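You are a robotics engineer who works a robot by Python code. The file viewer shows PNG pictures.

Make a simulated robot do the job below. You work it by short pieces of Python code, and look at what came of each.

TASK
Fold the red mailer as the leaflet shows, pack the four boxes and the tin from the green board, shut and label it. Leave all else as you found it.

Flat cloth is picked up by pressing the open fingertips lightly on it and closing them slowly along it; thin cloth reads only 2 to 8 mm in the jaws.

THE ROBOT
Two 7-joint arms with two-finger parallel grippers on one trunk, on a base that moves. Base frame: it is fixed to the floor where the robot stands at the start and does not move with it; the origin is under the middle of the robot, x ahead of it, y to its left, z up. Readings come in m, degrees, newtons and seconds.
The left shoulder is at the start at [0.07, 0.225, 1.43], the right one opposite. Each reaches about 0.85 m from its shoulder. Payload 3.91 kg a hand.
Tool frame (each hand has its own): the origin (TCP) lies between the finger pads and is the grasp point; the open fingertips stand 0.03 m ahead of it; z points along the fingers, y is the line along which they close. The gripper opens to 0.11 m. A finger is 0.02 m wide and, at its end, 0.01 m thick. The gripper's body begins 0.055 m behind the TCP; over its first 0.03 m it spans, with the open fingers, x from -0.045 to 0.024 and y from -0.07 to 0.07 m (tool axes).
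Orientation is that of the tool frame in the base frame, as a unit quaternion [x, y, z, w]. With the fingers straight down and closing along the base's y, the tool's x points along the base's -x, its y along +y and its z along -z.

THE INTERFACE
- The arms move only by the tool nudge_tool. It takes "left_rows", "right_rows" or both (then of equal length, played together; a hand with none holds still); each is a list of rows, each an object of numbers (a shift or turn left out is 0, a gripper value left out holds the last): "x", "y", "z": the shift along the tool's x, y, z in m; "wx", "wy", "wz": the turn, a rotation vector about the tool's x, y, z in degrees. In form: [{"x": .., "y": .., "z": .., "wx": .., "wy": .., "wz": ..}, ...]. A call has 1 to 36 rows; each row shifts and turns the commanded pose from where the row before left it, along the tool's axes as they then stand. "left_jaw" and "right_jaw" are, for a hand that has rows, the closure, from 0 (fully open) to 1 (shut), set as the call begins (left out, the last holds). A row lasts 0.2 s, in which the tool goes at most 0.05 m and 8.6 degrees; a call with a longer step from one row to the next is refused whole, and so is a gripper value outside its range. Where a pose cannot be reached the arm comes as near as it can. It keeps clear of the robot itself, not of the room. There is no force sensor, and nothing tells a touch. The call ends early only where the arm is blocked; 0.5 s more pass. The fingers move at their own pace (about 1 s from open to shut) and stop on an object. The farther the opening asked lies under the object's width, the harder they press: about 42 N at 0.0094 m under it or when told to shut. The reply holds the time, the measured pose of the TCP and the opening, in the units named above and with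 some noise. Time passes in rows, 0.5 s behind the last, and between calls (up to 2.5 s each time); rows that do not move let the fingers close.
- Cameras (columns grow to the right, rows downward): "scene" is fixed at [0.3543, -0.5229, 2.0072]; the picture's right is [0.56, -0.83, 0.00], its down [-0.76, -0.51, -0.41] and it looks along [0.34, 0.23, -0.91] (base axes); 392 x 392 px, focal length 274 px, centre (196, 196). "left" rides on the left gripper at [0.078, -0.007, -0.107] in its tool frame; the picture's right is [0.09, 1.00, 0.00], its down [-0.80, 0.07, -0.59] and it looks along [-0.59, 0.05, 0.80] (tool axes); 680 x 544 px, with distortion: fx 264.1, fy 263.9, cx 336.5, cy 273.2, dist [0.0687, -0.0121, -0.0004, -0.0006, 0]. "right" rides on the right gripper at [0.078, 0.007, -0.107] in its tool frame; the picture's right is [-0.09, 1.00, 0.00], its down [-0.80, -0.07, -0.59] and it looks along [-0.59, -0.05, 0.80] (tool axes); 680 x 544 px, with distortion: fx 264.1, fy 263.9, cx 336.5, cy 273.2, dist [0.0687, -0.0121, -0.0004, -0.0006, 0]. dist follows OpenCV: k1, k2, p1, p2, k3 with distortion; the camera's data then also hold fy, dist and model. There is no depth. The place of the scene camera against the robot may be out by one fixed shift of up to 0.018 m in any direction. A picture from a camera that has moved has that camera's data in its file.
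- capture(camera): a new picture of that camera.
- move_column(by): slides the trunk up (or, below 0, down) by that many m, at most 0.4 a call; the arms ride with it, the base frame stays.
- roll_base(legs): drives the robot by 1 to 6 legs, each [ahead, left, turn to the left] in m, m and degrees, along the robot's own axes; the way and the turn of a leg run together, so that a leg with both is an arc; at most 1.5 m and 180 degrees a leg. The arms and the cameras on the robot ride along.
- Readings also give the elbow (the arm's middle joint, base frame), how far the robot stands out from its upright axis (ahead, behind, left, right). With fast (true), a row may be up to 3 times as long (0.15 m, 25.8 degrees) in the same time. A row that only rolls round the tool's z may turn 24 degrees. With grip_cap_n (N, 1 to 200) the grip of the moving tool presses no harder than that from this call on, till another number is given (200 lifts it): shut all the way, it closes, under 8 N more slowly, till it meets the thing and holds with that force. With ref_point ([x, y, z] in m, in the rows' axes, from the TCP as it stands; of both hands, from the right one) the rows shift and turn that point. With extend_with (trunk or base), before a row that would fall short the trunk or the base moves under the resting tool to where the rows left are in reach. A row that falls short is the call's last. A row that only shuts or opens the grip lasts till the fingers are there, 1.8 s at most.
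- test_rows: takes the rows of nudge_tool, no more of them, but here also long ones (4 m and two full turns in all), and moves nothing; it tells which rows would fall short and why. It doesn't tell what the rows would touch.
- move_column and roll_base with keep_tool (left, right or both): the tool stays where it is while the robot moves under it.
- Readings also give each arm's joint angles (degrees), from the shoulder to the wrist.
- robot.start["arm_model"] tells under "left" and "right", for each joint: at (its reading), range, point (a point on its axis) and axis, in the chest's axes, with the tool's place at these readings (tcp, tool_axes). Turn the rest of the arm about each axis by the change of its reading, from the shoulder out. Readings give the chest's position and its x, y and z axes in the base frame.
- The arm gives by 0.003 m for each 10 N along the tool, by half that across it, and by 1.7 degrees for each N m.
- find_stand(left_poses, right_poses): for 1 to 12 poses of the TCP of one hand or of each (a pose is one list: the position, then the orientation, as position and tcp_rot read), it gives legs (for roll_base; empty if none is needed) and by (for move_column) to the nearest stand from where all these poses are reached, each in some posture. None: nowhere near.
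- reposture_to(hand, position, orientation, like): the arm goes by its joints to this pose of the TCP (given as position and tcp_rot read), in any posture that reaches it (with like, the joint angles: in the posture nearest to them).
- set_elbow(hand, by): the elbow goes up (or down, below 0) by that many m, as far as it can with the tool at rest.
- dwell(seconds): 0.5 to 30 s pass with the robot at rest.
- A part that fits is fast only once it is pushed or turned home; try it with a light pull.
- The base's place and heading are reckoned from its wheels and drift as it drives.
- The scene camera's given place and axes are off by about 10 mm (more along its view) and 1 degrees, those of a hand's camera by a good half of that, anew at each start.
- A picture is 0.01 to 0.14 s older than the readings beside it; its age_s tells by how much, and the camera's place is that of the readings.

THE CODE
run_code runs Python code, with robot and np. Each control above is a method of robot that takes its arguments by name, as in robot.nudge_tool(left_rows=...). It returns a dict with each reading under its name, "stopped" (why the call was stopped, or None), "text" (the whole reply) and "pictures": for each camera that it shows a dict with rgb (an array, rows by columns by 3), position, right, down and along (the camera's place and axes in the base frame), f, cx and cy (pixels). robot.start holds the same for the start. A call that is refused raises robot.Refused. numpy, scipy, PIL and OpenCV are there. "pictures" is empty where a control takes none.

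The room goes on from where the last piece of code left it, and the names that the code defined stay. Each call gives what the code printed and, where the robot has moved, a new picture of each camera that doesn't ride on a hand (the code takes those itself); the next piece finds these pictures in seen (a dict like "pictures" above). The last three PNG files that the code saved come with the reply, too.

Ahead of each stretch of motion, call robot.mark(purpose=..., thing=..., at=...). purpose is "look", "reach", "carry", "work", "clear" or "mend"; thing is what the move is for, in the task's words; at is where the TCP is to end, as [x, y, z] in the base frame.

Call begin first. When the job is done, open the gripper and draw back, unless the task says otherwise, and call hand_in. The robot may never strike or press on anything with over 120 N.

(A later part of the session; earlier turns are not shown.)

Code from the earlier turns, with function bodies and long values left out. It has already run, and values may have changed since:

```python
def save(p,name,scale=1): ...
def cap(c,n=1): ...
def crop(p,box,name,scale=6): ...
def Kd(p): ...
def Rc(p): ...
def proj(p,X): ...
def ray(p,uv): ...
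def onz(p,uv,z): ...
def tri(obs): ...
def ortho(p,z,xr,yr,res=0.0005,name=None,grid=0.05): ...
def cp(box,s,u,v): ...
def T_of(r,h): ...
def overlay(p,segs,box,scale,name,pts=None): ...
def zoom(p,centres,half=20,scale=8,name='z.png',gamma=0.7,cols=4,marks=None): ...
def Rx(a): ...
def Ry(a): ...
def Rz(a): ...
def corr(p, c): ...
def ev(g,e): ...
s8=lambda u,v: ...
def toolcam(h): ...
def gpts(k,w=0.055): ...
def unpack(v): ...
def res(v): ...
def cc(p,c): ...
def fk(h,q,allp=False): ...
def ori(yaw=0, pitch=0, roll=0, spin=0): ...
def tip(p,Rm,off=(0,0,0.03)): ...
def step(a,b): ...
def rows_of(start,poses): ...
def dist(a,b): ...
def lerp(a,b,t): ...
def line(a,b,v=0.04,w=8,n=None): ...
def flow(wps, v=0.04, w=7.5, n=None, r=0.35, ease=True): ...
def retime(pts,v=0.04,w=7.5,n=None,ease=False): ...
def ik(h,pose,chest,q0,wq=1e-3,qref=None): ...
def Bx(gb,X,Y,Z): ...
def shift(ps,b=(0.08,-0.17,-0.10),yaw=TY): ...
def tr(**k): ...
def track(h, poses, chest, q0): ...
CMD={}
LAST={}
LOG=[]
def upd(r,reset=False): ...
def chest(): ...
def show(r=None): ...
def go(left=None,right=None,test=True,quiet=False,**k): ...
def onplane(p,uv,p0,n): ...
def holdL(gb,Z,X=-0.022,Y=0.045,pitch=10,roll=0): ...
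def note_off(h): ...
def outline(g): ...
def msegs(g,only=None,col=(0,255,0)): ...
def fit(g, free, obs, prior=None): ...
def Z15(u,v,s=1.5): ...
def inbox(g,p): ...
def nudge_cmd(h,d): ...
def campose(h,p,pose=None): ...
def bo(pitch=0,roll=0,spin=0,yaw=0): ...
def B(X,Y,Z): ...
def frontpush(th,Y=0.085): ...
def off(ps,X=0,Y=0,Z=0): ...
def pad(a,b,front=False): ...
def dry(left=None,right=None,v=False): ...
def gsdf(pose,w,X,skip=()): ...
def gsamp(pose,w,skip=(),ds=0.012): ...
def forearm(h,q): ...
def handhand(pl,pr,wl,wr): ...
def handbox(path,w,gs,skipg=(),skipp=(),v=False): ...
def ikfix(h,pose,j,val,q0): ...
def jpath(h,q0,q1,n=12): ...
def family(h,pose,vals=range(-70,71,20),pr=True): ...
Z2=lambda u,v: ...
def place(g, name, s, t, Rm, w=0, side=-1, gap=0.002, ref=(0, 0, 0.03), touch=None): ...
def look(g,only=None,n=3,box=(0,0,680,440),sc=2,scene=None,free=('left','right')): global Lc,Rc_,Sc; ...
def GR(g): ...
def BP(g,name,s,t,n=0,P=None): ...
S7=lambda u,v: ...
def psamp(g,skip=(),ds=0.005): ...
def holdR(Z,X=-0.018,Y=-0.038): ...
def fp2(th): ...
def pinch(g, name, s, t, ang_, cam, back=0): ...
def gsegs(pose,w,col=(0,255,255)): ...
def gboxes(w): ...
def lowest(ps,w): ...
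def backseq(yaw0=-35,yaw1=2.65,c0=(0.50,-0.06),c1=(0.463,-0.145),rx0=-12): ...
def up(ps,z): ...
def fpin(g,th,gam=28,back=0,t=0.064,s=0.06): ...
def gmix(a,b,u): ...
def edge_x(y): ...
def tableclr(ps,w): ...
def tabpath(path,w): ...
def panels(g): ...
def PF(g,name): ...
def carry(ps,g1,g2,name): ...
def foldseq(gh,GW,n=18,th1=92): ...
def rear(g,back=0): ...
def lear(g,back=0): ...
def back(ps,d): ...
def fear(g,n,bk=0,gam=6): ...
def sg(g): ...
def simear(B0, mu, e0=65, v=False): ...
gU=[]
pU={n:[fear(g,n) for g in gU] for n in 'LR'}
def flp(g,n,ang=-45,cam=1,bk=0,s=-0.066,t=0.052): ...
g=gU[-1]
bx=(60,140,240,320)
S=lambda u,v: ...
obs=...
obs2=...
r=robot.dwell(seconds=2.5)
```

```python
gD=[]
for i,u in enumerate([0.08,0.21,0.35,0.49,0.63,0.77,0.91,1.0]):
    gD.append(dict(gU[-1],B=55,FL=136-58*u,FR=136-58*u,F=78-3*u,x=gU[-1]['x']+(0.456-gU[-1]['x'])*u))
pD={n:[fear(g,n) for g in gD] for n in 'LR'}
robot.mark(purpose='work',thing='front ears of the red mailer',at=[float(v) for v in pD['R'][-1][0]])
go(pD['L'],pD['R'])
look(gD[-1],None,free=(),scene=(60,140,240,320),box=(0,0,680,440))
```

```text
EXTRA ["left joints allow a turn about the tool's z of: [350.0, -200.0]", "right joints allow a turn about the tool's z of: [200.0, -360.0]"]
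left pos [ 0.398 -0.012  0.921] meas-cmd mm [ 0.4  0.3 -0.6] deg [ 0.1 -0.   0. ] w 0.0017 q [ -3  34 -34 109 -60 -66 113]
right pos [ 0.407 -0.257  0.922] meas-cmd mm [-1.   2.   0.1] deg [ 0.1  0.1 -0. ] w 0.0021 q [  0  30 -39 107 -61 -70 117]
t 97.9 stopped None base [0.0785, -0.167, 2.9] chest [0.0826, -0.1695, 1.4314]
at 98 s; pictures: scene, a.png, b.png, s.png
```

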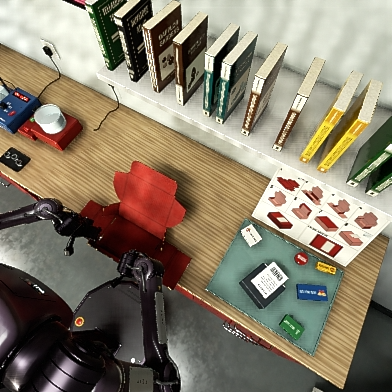

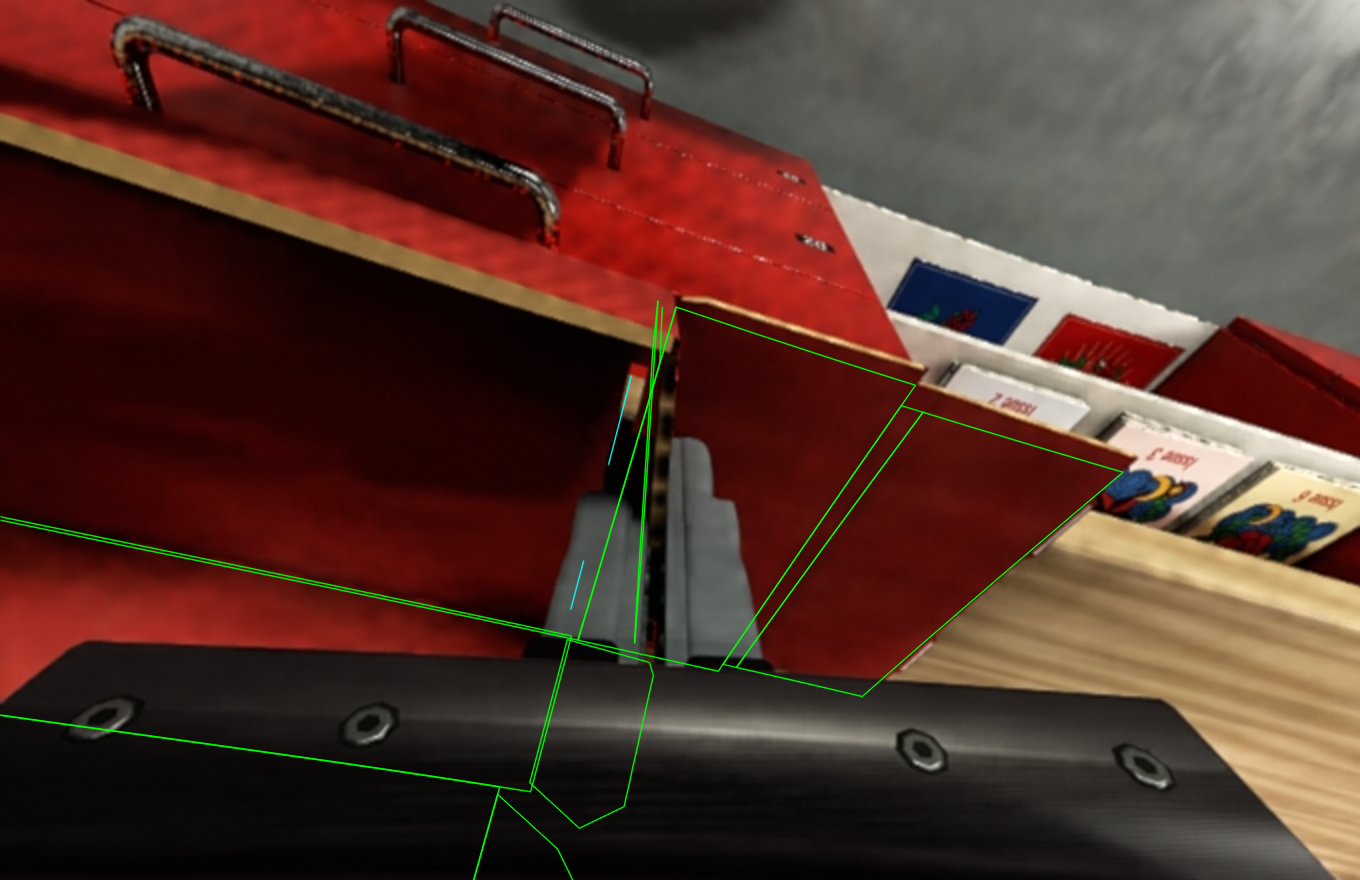

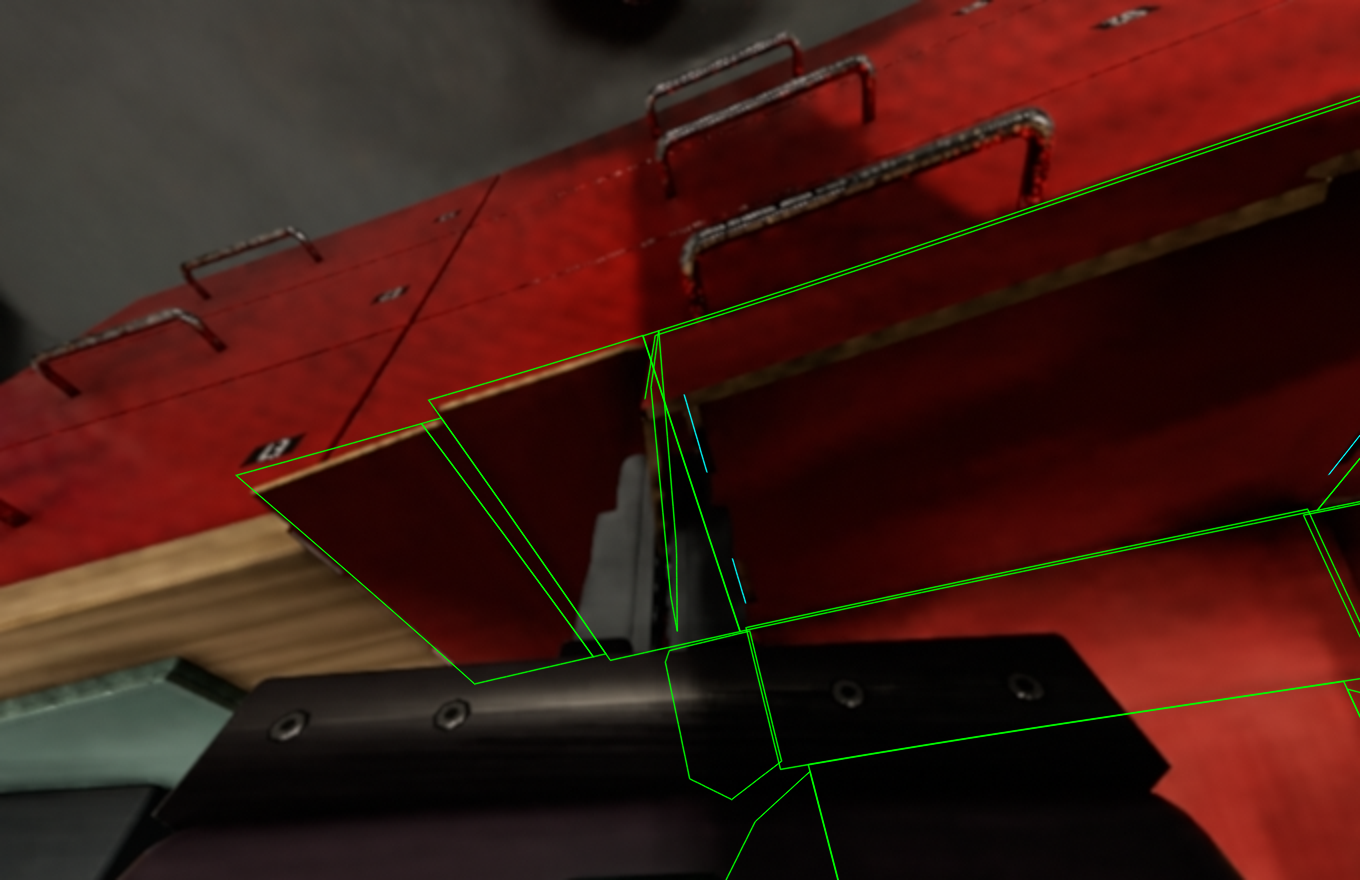

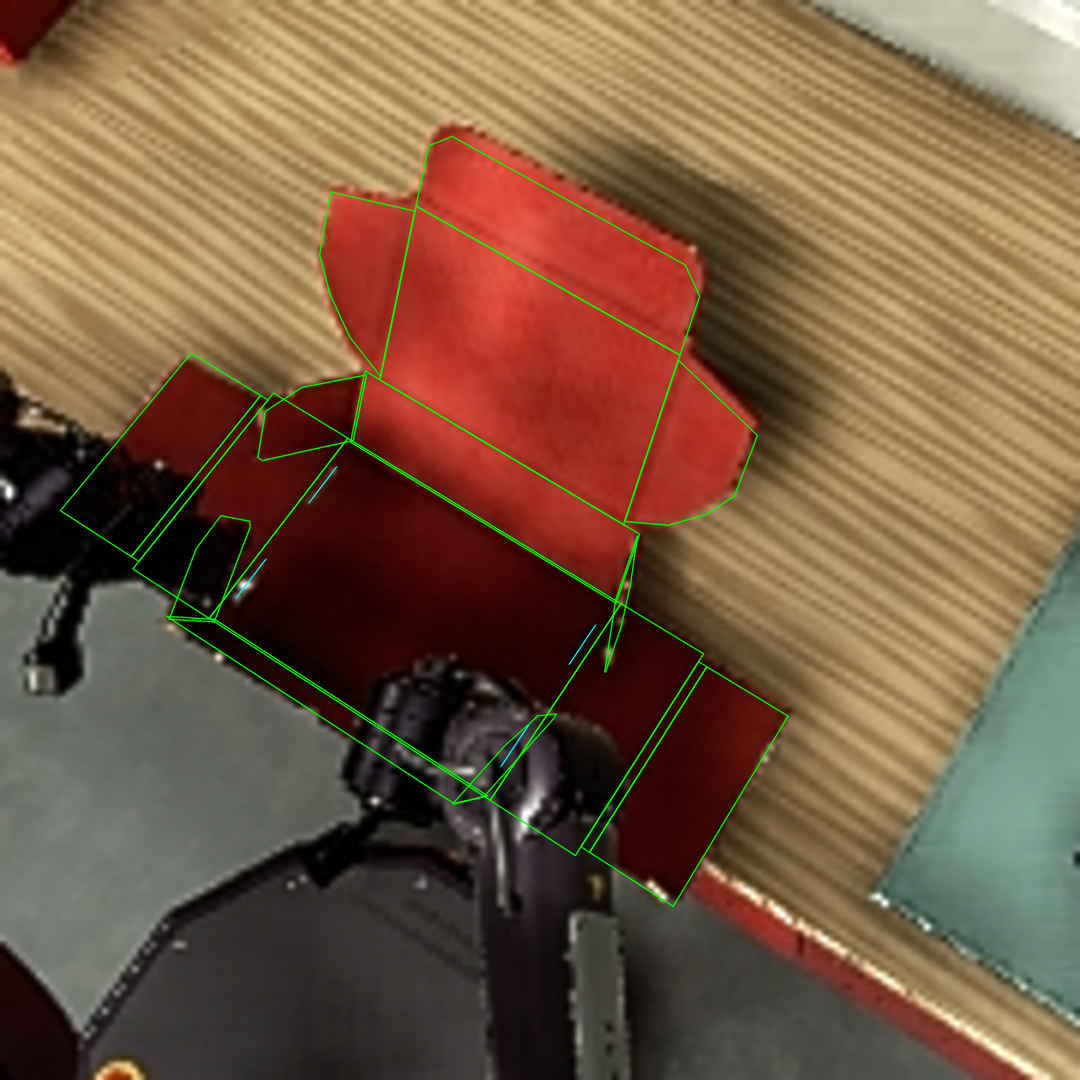

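```python
g8=dict(gD[-1],F=74,FL=70,FR=70,x=0.4555,y=-0.134)
def flp(g,n,bk=0,ang=-38,cam=-1,s=-0.067,t=0.055): return pinch(g,n+'i',s,t,ang,cam,bk)
P={}
for h,n,sn in (('left','L',1),('right','R',-1)):
    a=CMD[h]; e=flp(g8,n,0.05)
    mid=lerp(a,e,0.5); mid=(mid[0]+np.array([-0.01,sn*0.005,0.062]),mid[1])
    P[h]=[a,a]+flow([a,back(a,0.062),mid,e],v=0.04,w=8)
    print(len(P[h])); handbox(P[h],0.03,g8); tabpath(P[h],0.03)
    print(tableclr(flp(g8,n),0.03))
pl,pr=pad(P['left'],P['right'])
dry(pl,pr); handhand(pl,pr,0.03,0.03)
for a,b in zip(pl,pr): print(a[0],a[1][:,2],'|',b[0],b[1][:,2])
```

```text
16
box (-0.0, 13, 'tip', 'Li') table (0.111, 0, 'car')
table (0.033, 'tip', 0)
(0.005, 'tip')
16
box (0.0, 13, 'tip', 'Ri') table (0.111, 0, 'car')
table (0.033, 'tip', 0)
(0.005, 'tip')
every row is in reach
left 16 end [ -3.  38. -39.  37. -42.  83.  75.   0.] min [-44.  29. -39.  37. -84. -69.  73.   0.] max [ -3.  46.   3. 123. -37.  83. 128.   0.]
right 16 end [-13.  38. -33.  50. -28.  75.  86.   0.] min [-42.  12. -38.  50. -83. -81.  86.   0.] max [  1.  54. -10. 124. -22.  75. 122.   0.]
hands (np.float64(0.134), 0, 'body', 'body')
[ 0.397 -0.012  0.922] [ 0.159 -0.014 -0.987] | [ 0.408 -0.259  0.922] [ 0.157  0.029 -0.987]
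[ 0.397 -0.012  0.922] [ 0.159 -0.014 -0.987] | [ 0.408 -0.259  0.922] [ 0.157  0.029 -0.987]
[ 0.393 -0.012  0.944] [ 0.159 -0.014 -0.987] | [ 0.405 -0.26   0.944] [ 0.157  0.029 -0.987]
[ 0.386 -0.006  0.974] [ 0.18  -0.06  -0.982] | [ 0.399 -0.267  0.974] [ 0.174  0.076 -0.982]
[0.381 0.009 0.975] [ 0.231 -0.171 -0.958] | [ 0.394 -0.282  0.975] [ 0.215  0.192 -0.958]
[0.376 0.023 0.971] [ 0.284 -0.277 -0.918] | [ 0.391 -0.296  0.971] [ 0.257  0.302 -0.918]
[0.372 0.037 0.966] [ 0.336 -0.376 -0.864] | [ 0.388 -0.311  0.966] [ 0.3    0.406 -0.864]
[0.368 0.052 0.961] [ 0.387 -0.467 -0.795] | [ 0.385 -0.326  0.961] [ 0.342  0.501 -0.795]
[0.364 0.066 0.953] [ 0.435 -0.548 -0.714] | [ 0.382 -0.34   0.953] [ 0.383  0.586 -0.714]
[0.36  0.079 0.943] [ 0.482 -0.618 -0.622] | [ 0.38  -0.354  0.943] [ 0.422  0.66  -0.622]
[0.357 0.093 0.93 ] [ 0.524 -0.675 -0.519] | [ 0.378 -0.368  0.93 ] [ 0.459  0.721 -0.519]
[0.354 0.105 0.915] [ 0.562 -0.719 -0.409] | [ 0.376 -0.381  0.915] [ 0.493  0.768 -0.409]
[0.351 0.118 0.899] [ 0.595 -0.748 -0.293] | [ 0.375 -0.394  0.899] [ 0.524  0.8   -0.293]
[0.348 0.131 0.883] [ 0.623 -0.763 -0.172] | [ 0.373 -0.408  0.883] [ 0.55   0.817 -0.172]
[0.346 0.144 0.868] [ 0.645 -0.763 -0.049] | [ 0.372 -0.421  0.868] [ 0.571  0.819 -0.049]
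[0.345 0.149 0.862] [ 0.651 -0.759 -0.   ] | [ 0.371 -0.426  0.862] [ 0.579  0.816 -0.   ]
at 98 s; pictures: scene
```

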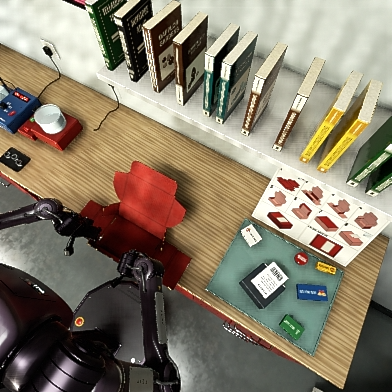

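```python
P={}
for h,n,sn in (('left','L',1),('right','R',-1)):
    a=CMD[h]; e=flp(g8,n,0.053); e2=up(flp(g8,n,0.068),0.012)
    mid=lerp(a,e,0.5); mid=(mid[0]+np.array([-0.018,sn*0.012,0.06]),mid[1])
    P[h]=[a,a]+flow([a,back(a,0.062),mid,e2,e],v=0.04,w=8)
    print(len(P[h])); handbox(P[h][3:],0.04,g8); tabpath(P[h],0.04)
pl,pr=pad(P['left'],P['right'])
dry(pl,pr,v=True)
```

```text
16
box (0.011, 9, 'tip', 'Li') table (0.174, 0, 'body')
table (0.033, 'tip', 0)
16
box (0.011, 9, 'tip', 'Ri') table (0.174, 0, 'body')
table (0.033, 'tip', 0)
every row is in reach
left 16 end [ -4.  39. -39.  36. -41.  84.  75.   0.] min [-46.  29. -39.  36. -83. -69.  73.   0.] max [ -3.  46.   5. 124. -37.  84. 126.   0.]
[[ -3.  33. -33. 108. -61. -66. 113.   0.]
 [ -3.  33. -33. 108. -61. -66. 113.   0.]
 [ -4.  30. -27. 112. -73. -69. 120.   0.]
 [ -8.  29. -20. 118. -83. -67. 126.   0.]
 [-19.  38. -15. 123. -62. -55. 110.   0.]
 [-28.  44.  -9. 124. -49. -41. 102.   0.]
 [-37.  46.  -3. 122. -42. -28.  97.   0.]
 [-43.  46.   2. 118. -38. -15.  94.   0.]
 [-46.  45.   4. 113. -37.  -2.  91.   0.]
 [-46.  44.   5. 106. -37.  11.  88.   0.]
 [-43.  43.   4.  97. -39.  23.  85.   0.]
 [-38.  43.   0.  87. -41.  35.  82.   0.]
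 [-31.  43.  -6.  74. -44.  48.  79.   0.]
 [-21.  43. -17.  60. -46.  63.  74.   0.]
 [ -7.  41. -36.  40. -44.  82.  73.   0.]
 [ -4.  39. -39.  36. -41.  84.  75.   0.]]
right 16 end [-14.  39. -35.  51. -20.  75.  93.   0.] min [-43.  13. -38.  51. -83. -80.  93.   0.] max [  1.  60. -14. 124. -14.  75. 122.   0.]
[[  1.  29. -38. 106. -61. -70. 117.   0.]
 [  1.  29. -38. 106. -61. -70. 117.   0.]
 [ -3.  24. -30. 109. -74. -75. 122.   0.]
 [-13.  13. -14. 116. -83. -80. 115.   0.]
 [-11.  39. -27. 122. -60. -58. 118.   0.]
 [-19.  49. -25. 124. -42. -45. 109.   0.]
 [-28.  55. -21. 124. -30. -31. 104.   0.]
 [-35.  59. -18. 121. -22. -17. 101.   0.]
 [-41.  60. -15. 117. -17.  -4. 100.   0.]
 [-43.  59. -15. 111. -14.   9.  99.   0.]
 [-42.  56. -15. 103. -14.  22.  97.   0.]
 [-38.  53. -17.  93. -15.  35.  96.   0.]
 [-33.  49. -21.  83. -16.  47.  95.   0.]
 [-26.  46. -25.  71. -19.  60.  94.   0.]
 [-17.  41. -32.  55. -20.  74.  93.   0.]
 [-14.  39. -35.  51. -20.  75.  93.   0.]]
at 98 s; pictures: scene
```

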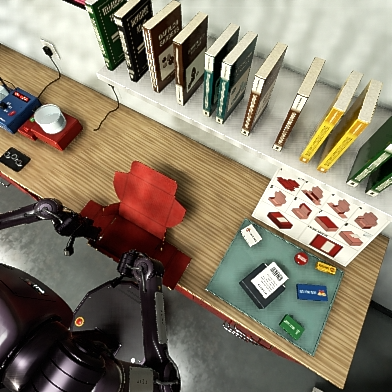

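```python
robot.mark(purpose='reach',thing='side walls of the red mailer',at=[float(v) for v in flp(g8,'R')[0]])
go(pl,pr,left_jaw=0.7,right_jaw=0.7)
look(g8,None,free=(),scene=(60,140,240,320),box=(0,0,680,440))
```

```text
EXTRA ["left joints allow a turn about the tool's z of: [300.0, -120.0]", "right joints allow a turn about the tool's z of: [130.0, -310.0]"]
left pos [0.343 0.153 0.859] meas-cmd mm [ 0.3  1.3 -2.9] deg [ 0.2 -0.  -0. ] w 0.033 q [ -7  40 -38  41 -32  82  83]
right pos [ 0.371 -0.427  0.861] meas-cmd mm [ 2.1  1.7 -1. ] deg [-0.  -0.2  0.1] w 0.0331 q [-11  38 -32  47 -36  76  79]
t 103.0 stopped None base [0.0785, -0.167, 2.9] chest [0.0822, -0.1693, 1.4309]
at 103 s; pictures: scene, a.png, b.png, s.png
```

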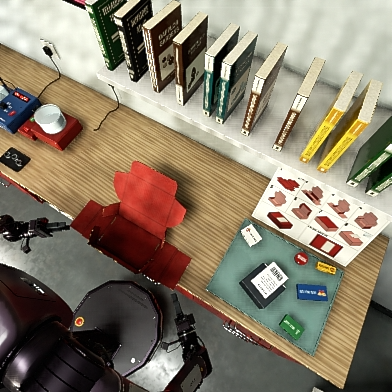

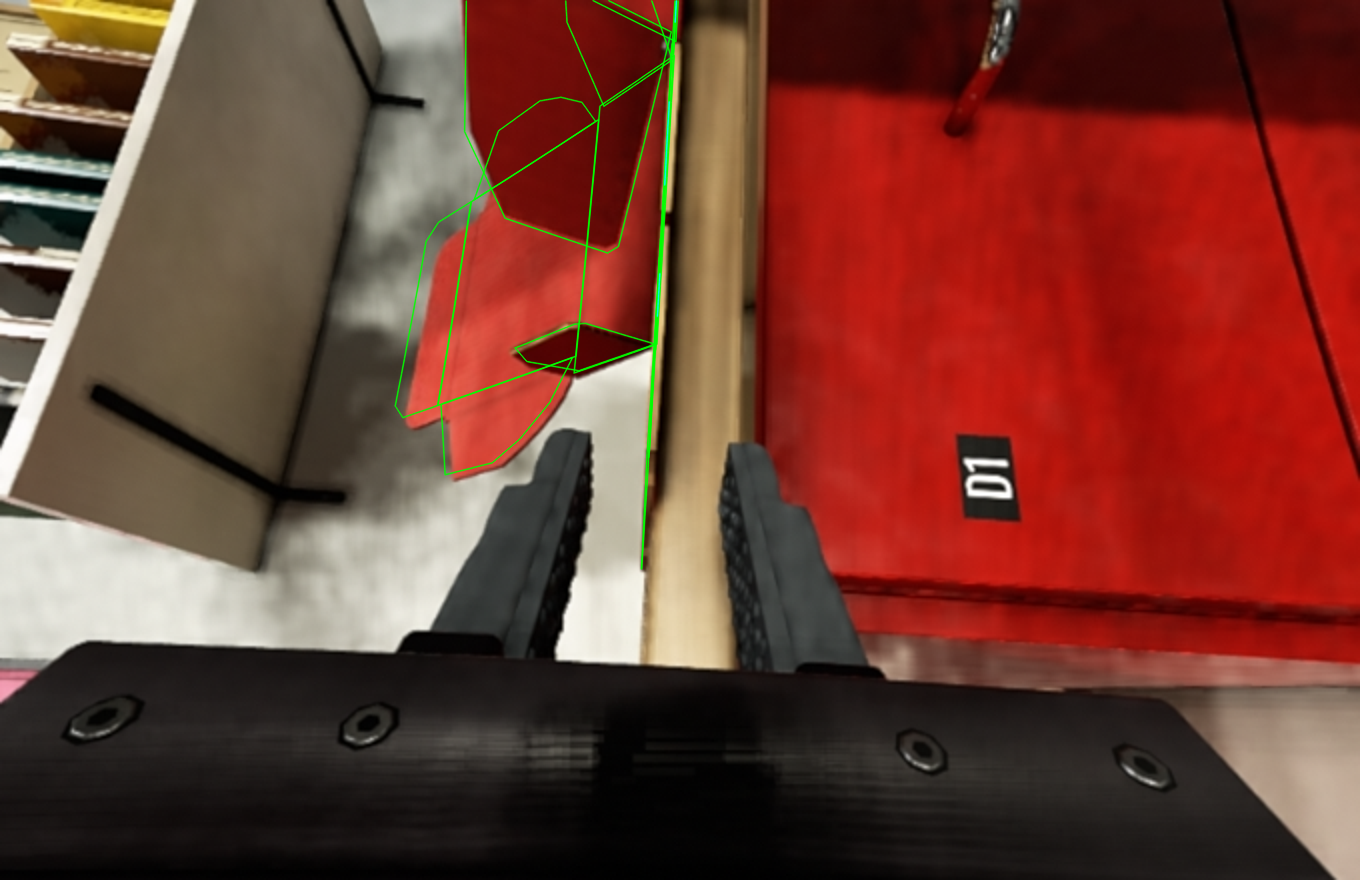

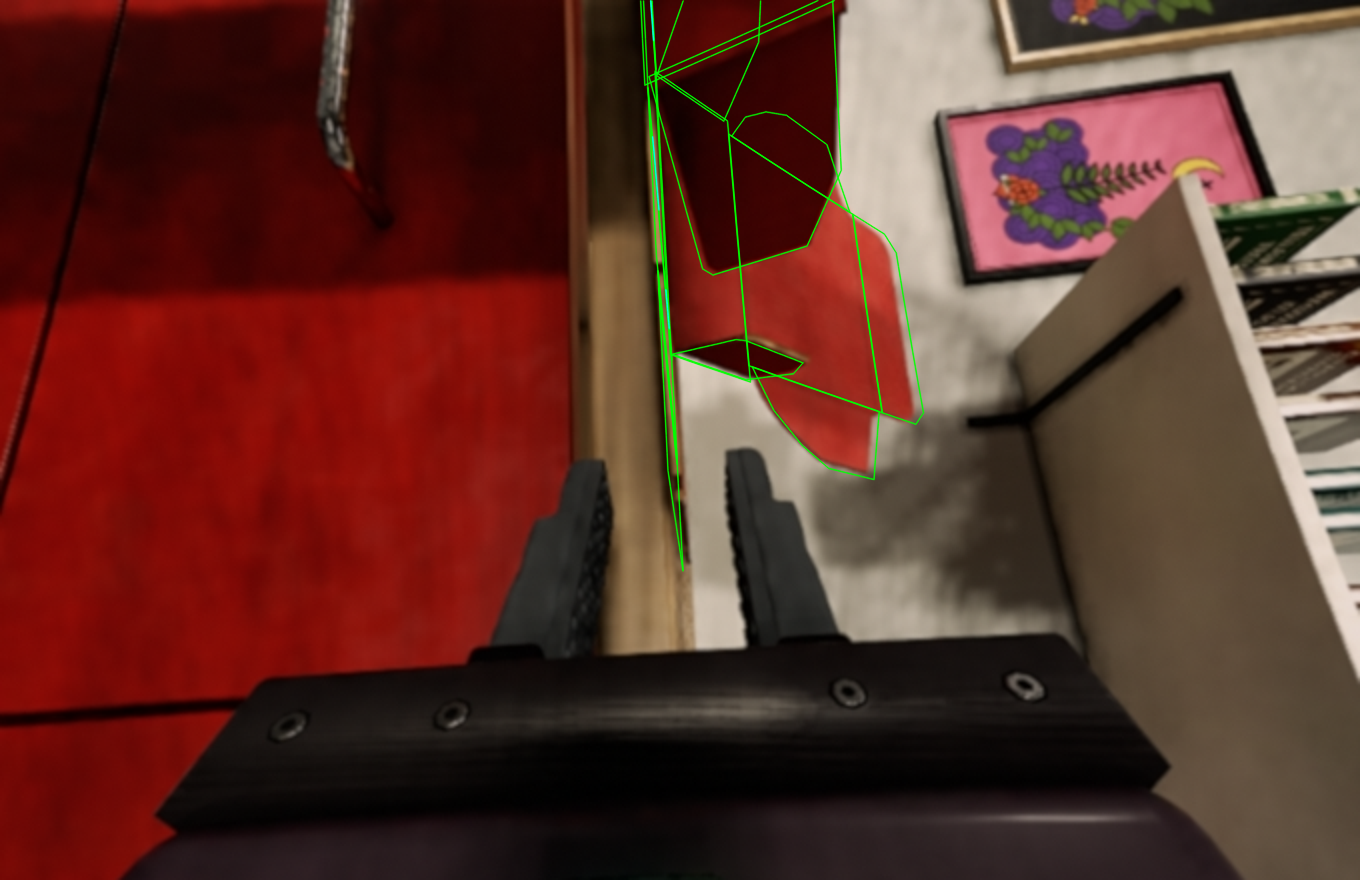

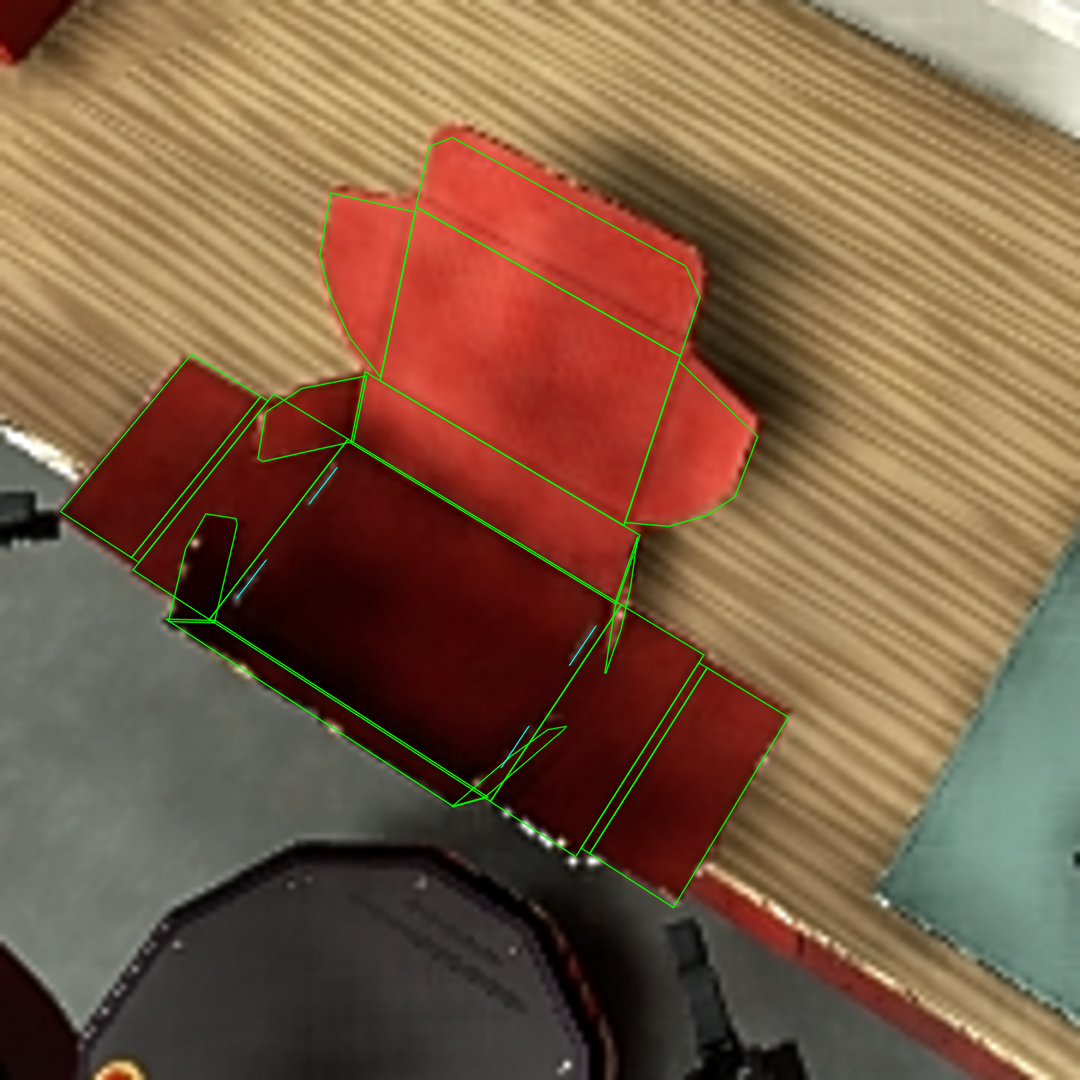

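```python
g8=dict(g8,B=54,FL=71,FR=73)
DO={'L':np.array([-0.0003,-0.001,0.0025]),'R':np.array([-0.0015,-0.0015,0.001])}
sh=lambda ps,d:(ps[0]+np.array(d),ps[1])
fl_={n:sh(flp(g8,n),DO[n]) for n in 'LR'}
al_=retime([CMD['left'],fl_['L']],v=0.025,ease=True); ar_=retime([CMD['right'],fl_['R']],n=len(al_),v=0.025,ease=True)
go(al_,ar_,quiet=True)
go([CMD['left']],[CMD['right']],left_jaw=1,right_jaw=1)
look(g8,None,free=(),scene=None,box=(0,0,680,440))
gS=[dict(g8,L=t,R=t,x=g8['x']+0.05*np.clip((t-15)/70,0,1)) for t in [4,11,18.5,26,33.5,41,48.5,56,63.5,71,78,84,88,90]]
pS={n:[sh(flp(g,n),DO[n]) for g in gS] for n in 'LR'}
dry(pS['L'],pS['R']); handhand(pS['L'],pS['R'],0.003,0.003); handbox(pS['L'],0.003,gS,skipp=('Li',)); tabpath(pS['L'],0.003); tabpath(pS['R'],0.003)
```

```text
EXTRA ["left joints allow a turn about the tool's z of: [350.0, -130.0]", "right joints allow a turn about the tool's z of: [130.0, -350.0]"]
EXTRA ["left joints allow a turn about the tool's z of: [350.0, -130.0]", "right joints allow a turn about the tool's z of: [130.0, -350.0]"]
left pos [0.376 0.111 0.863] meas-cmd mm [-0.5  0.6 -1. ] deg [ 0.1  0.  -0.1] w 0.002 q [ -7  37 -33  47 -34  73  82]
right pos [ 0.4   -0.384  0.861] meas-cmd mm [ 1.1  2.7 -1.2] deg [-0.  -0.1  0. ] w 0.0018 q [-10  34 -29  51 -36  69  79]
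t 105.9 stopped None base [0.0785, -0.167, 2.9] chest [0.0816, -0.1666, 1.4315]
every row is in reach
left 14 end [-19.  31. -45. 122.  44. -54.  10.   0.] min [-43.  31. -45.  55. -36. -54.  10.   0.] max [-13.  43.  -2. 125.  44.  65.  81.   0.]
right 14 end [-19.  24. -48. 120.  52. -53.   2.   0.] min [-42.  24. -48.  58. -37. -53.   2.   0.] max [-15.  39.  -3. 125.  52.  61.  78.   0.]
hands (np.float64(0.13), 13, 'body', 'body')
box (0.025, 0, 'tip', 'Lr') table (0.094, 6, 'fin')
table (0.006, 'tip', 0)
table (0.007, 'tip', 0)
at 106 s; pictures: scene, a.png, b.png
```

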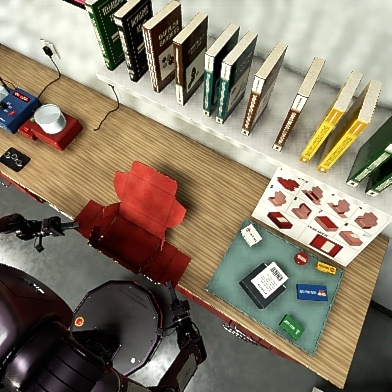

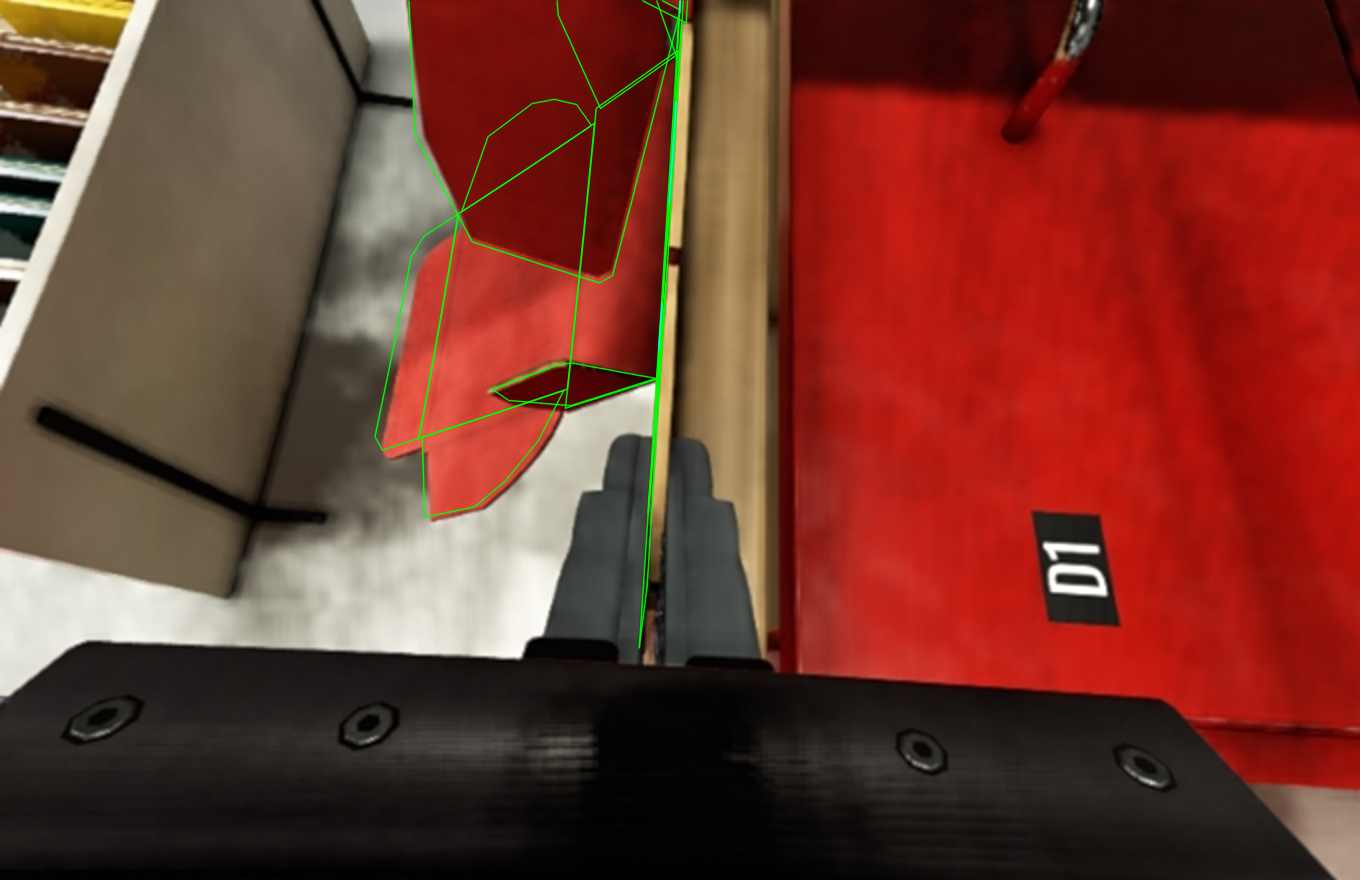

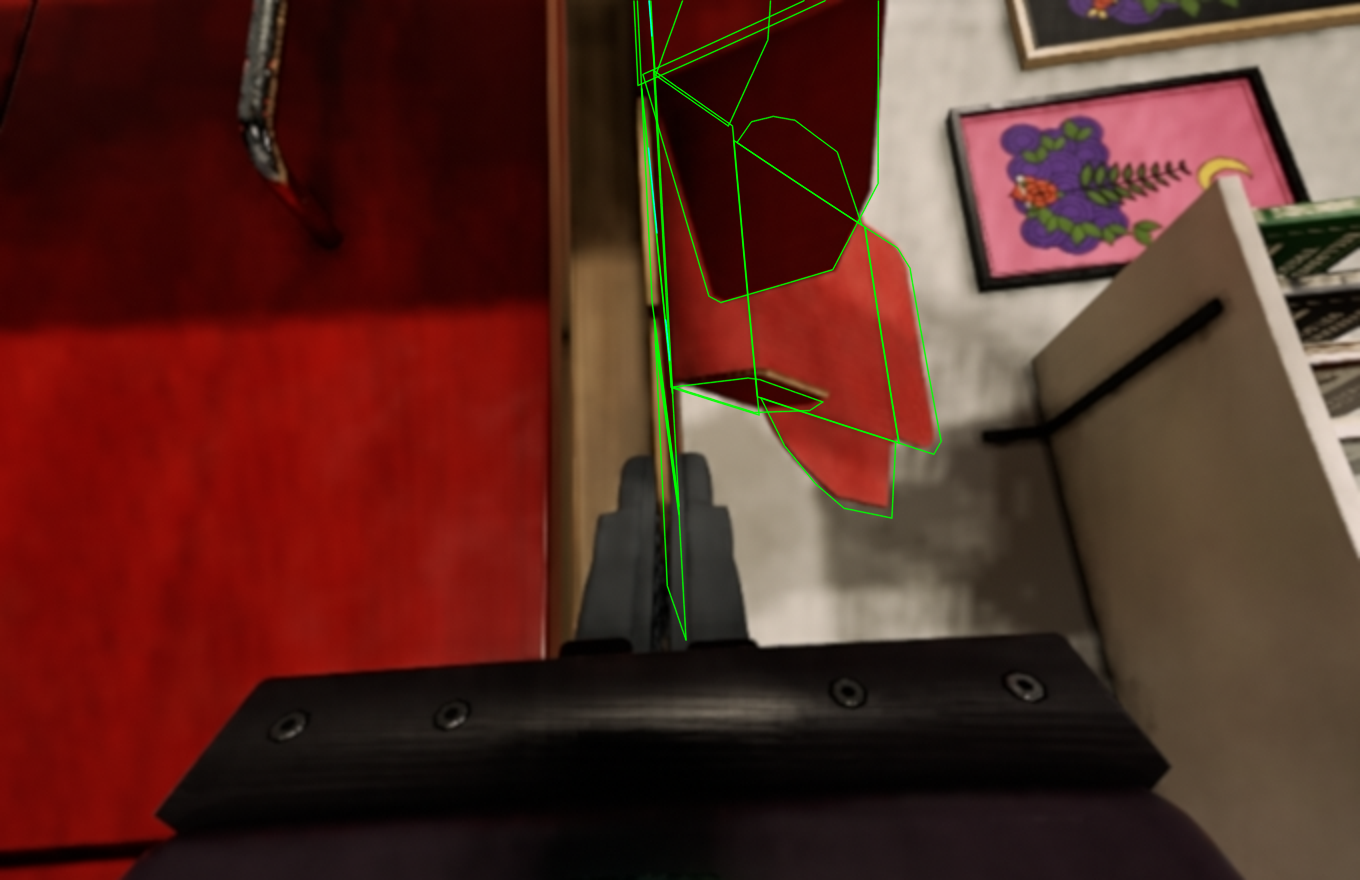

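```python
robot.mark(purpose='work',thing='side walls of the red mailer',at=[float(v) for v in pS['R'][-1][0]])
go(pS['L'],pS['R'])
look(dict(gS[-1],FL=88,FR=88,BL=88,BR=88),None,free=(),scene=(60,140,240,320),box=(0,0,680,440))
```

```text
EXTRA ["left joints allow a turn about the tool's z of: [360.0, -110.0]", "right joints allow a turn about the tool's z of: [100.0, -360.0]"]
left pos [ 0.435 -0.017  0.992] meas-cmd mm [ 1.9  2.5 -1.7] deg [0.2 0.8 0.7] w 0.0023 q [-19  30 -45 122  45 -55   9]
right pos [ 0.442 -0.257  0.994] meas-cmd mm [-1.   0.6  1.3] deg [ 0.  -0.9  0.5] w 0.0021 q [-20  24 -48 121  52 -51   1]
t 109.3 stopped None base [0.0785, -0.167, 2.9] chest [0.0832, -0.1682, 1.43]
at 109 s; pictures: scene, a.png, b.png, s.png
```

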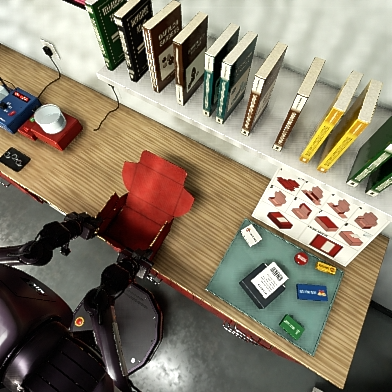

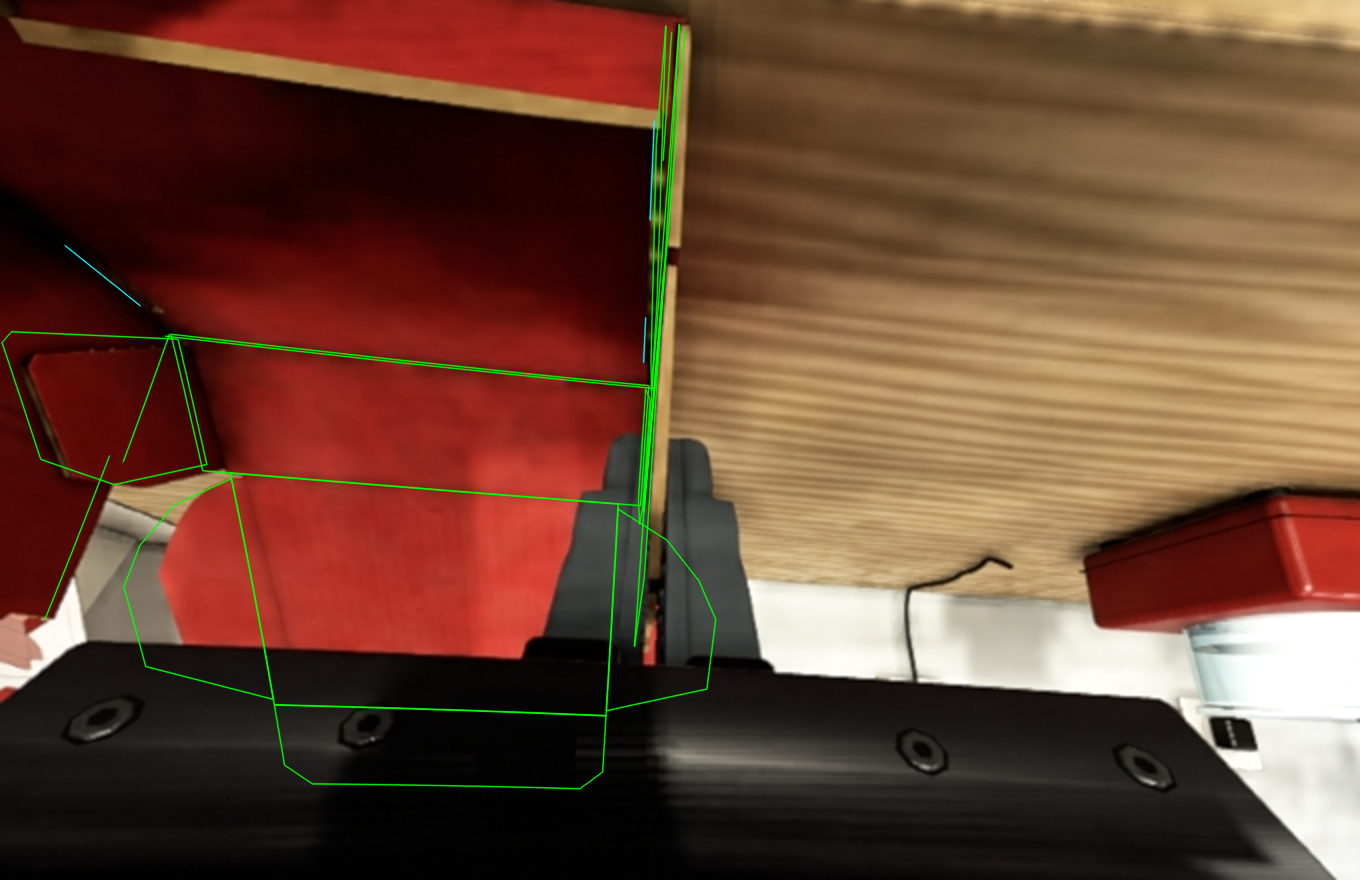

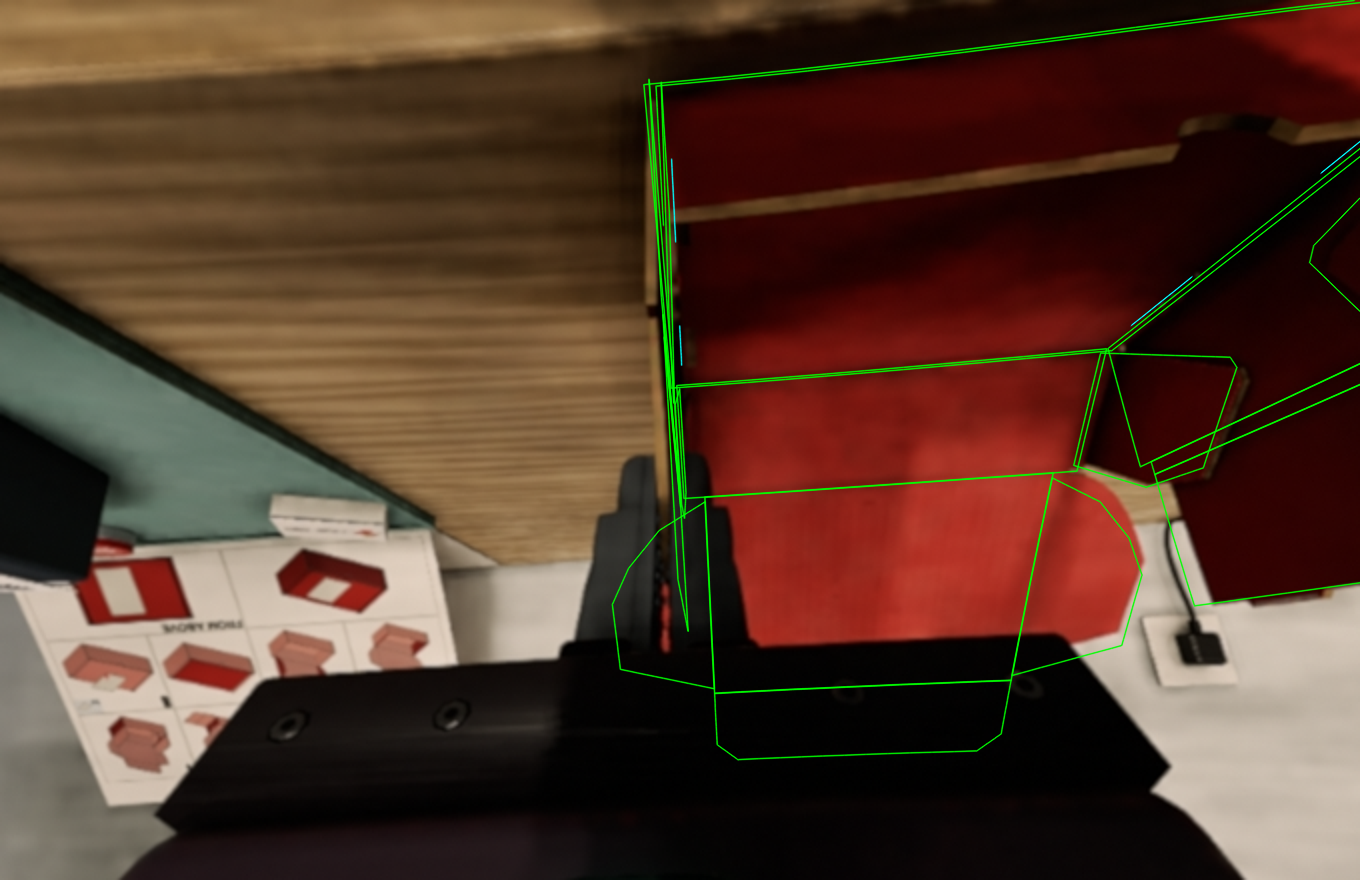

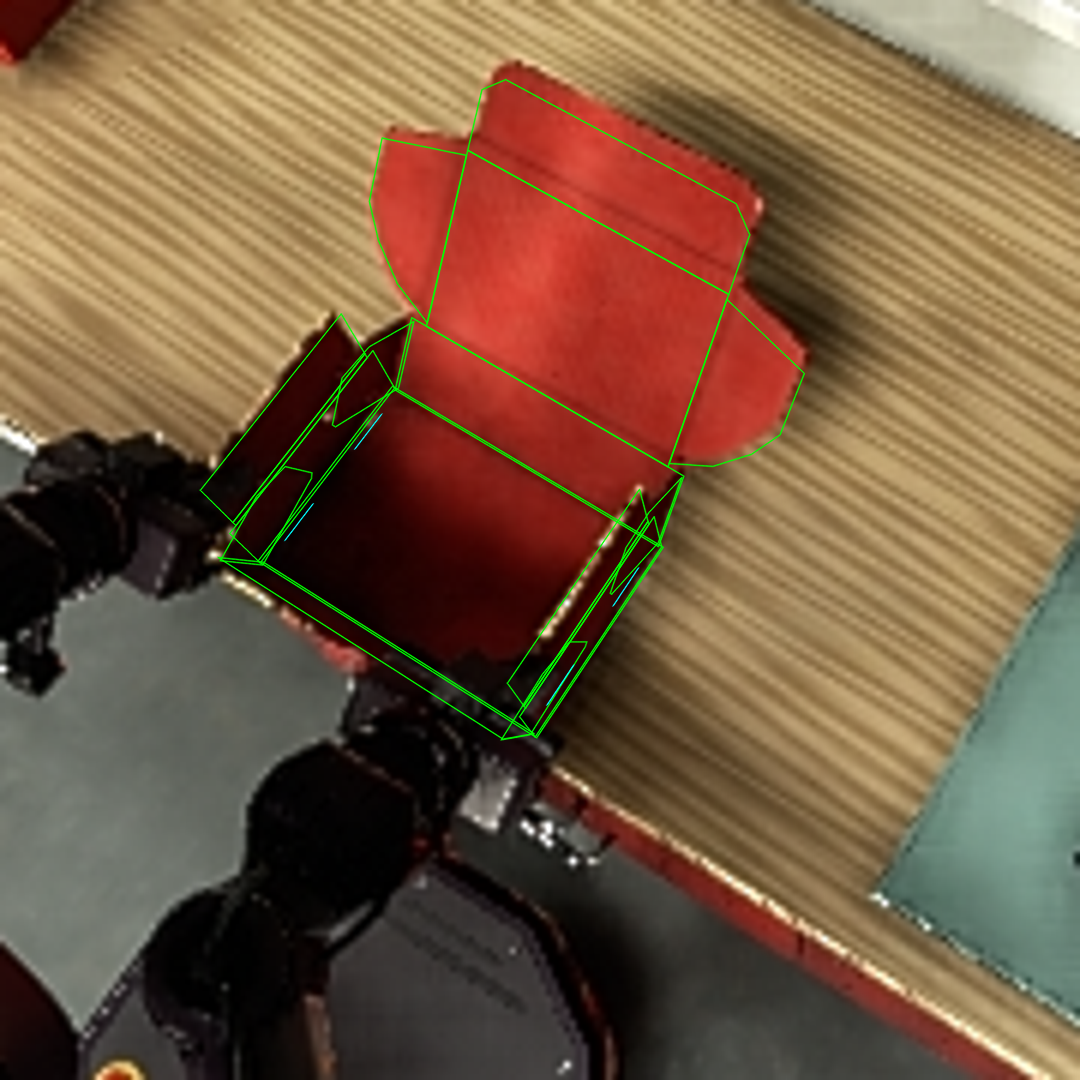

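```python
g9=dict(gS[-1],L=47,R=47,B=53,BL=66,BR=69,FL=71,FR=73)
g10=dict(g9,B=88,BL=90,BR=84,L=45)
for ang in (55,62,70):
    for s,t in ((0.056,0.060),(0.05,0.058),(0.044,0.056)):
        print(ang,s,t)
        handbox([pinch(g9,'BL',s,t,ang,-1,b) for b in (0.03,0.015,0)],0.024,g9,skipp=('BL',))
        handbox([pinch(g10,'BL',s,t,ang,-1)],0.003,g10,skipp=('BL',))
```

```text
55 0.056 0.06
box (0.003, 2, 'tip', 'L') table (0.07, 2, 'fin')
box (0.013, 0, 'tip', 'L') table (0.052, 0, 'fin')
55 0.05 0.058
box (-0.0, 2, 'tip', 'L') table (0.064, 2, 'fin')
box (0.009, 0, 'tip', 'L') table (0.046, 0, 'fin')
55 0.044 0.056
box (-0.002, 2, 'tip', 'L') table (0.058, 2, 'fin')
box (0.006, 0, 'tip', 'L') table (0.04, 0, 'fin')
62 0.056 0.06
box (0.002, 2, 'tip', 'L') table (0.069, 2, 'fin')
box (0.013, 0, 'tip', 'L') table (0.053, 0, 'fin')
62 0.05 0.058
box (-0.0, 2, 'tip', 'L') table (0.063, 2, 'fin')
box (0.008, 0, 'tip', 'L') table (0.047, 0, 'fin')
62 0.044 0.056
box (-0.002, 2, 'tip', 'L') table (0.057, 2, 'fin')
box (0.005, 0, 'tip', 'L') table (0.041, 0, 'fin')
70 0.056 0.06
box (0.002, 2, 'tip', 'L') table (0.068, 2, 'fin')
box (0.012, 0, 'tip', 'L') table (0.054, 0, 'fin')
70 0.05 0.058
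box (-0.0, 2, 'tip', 'L') table (0.062, 2, 'fin')
box (0.008, 0, 'tip', 'L') table (0.048, 0, 'fin')
70 0.044 0.056
box (-0.002, 2, 'tip', 'L') table (0.056, 2, 'fin')
box (0.005, 0, 'tip', 'L') table (0.042, 0, 'fin')
at 109 s; pictures: none, as the robot has not moved
```

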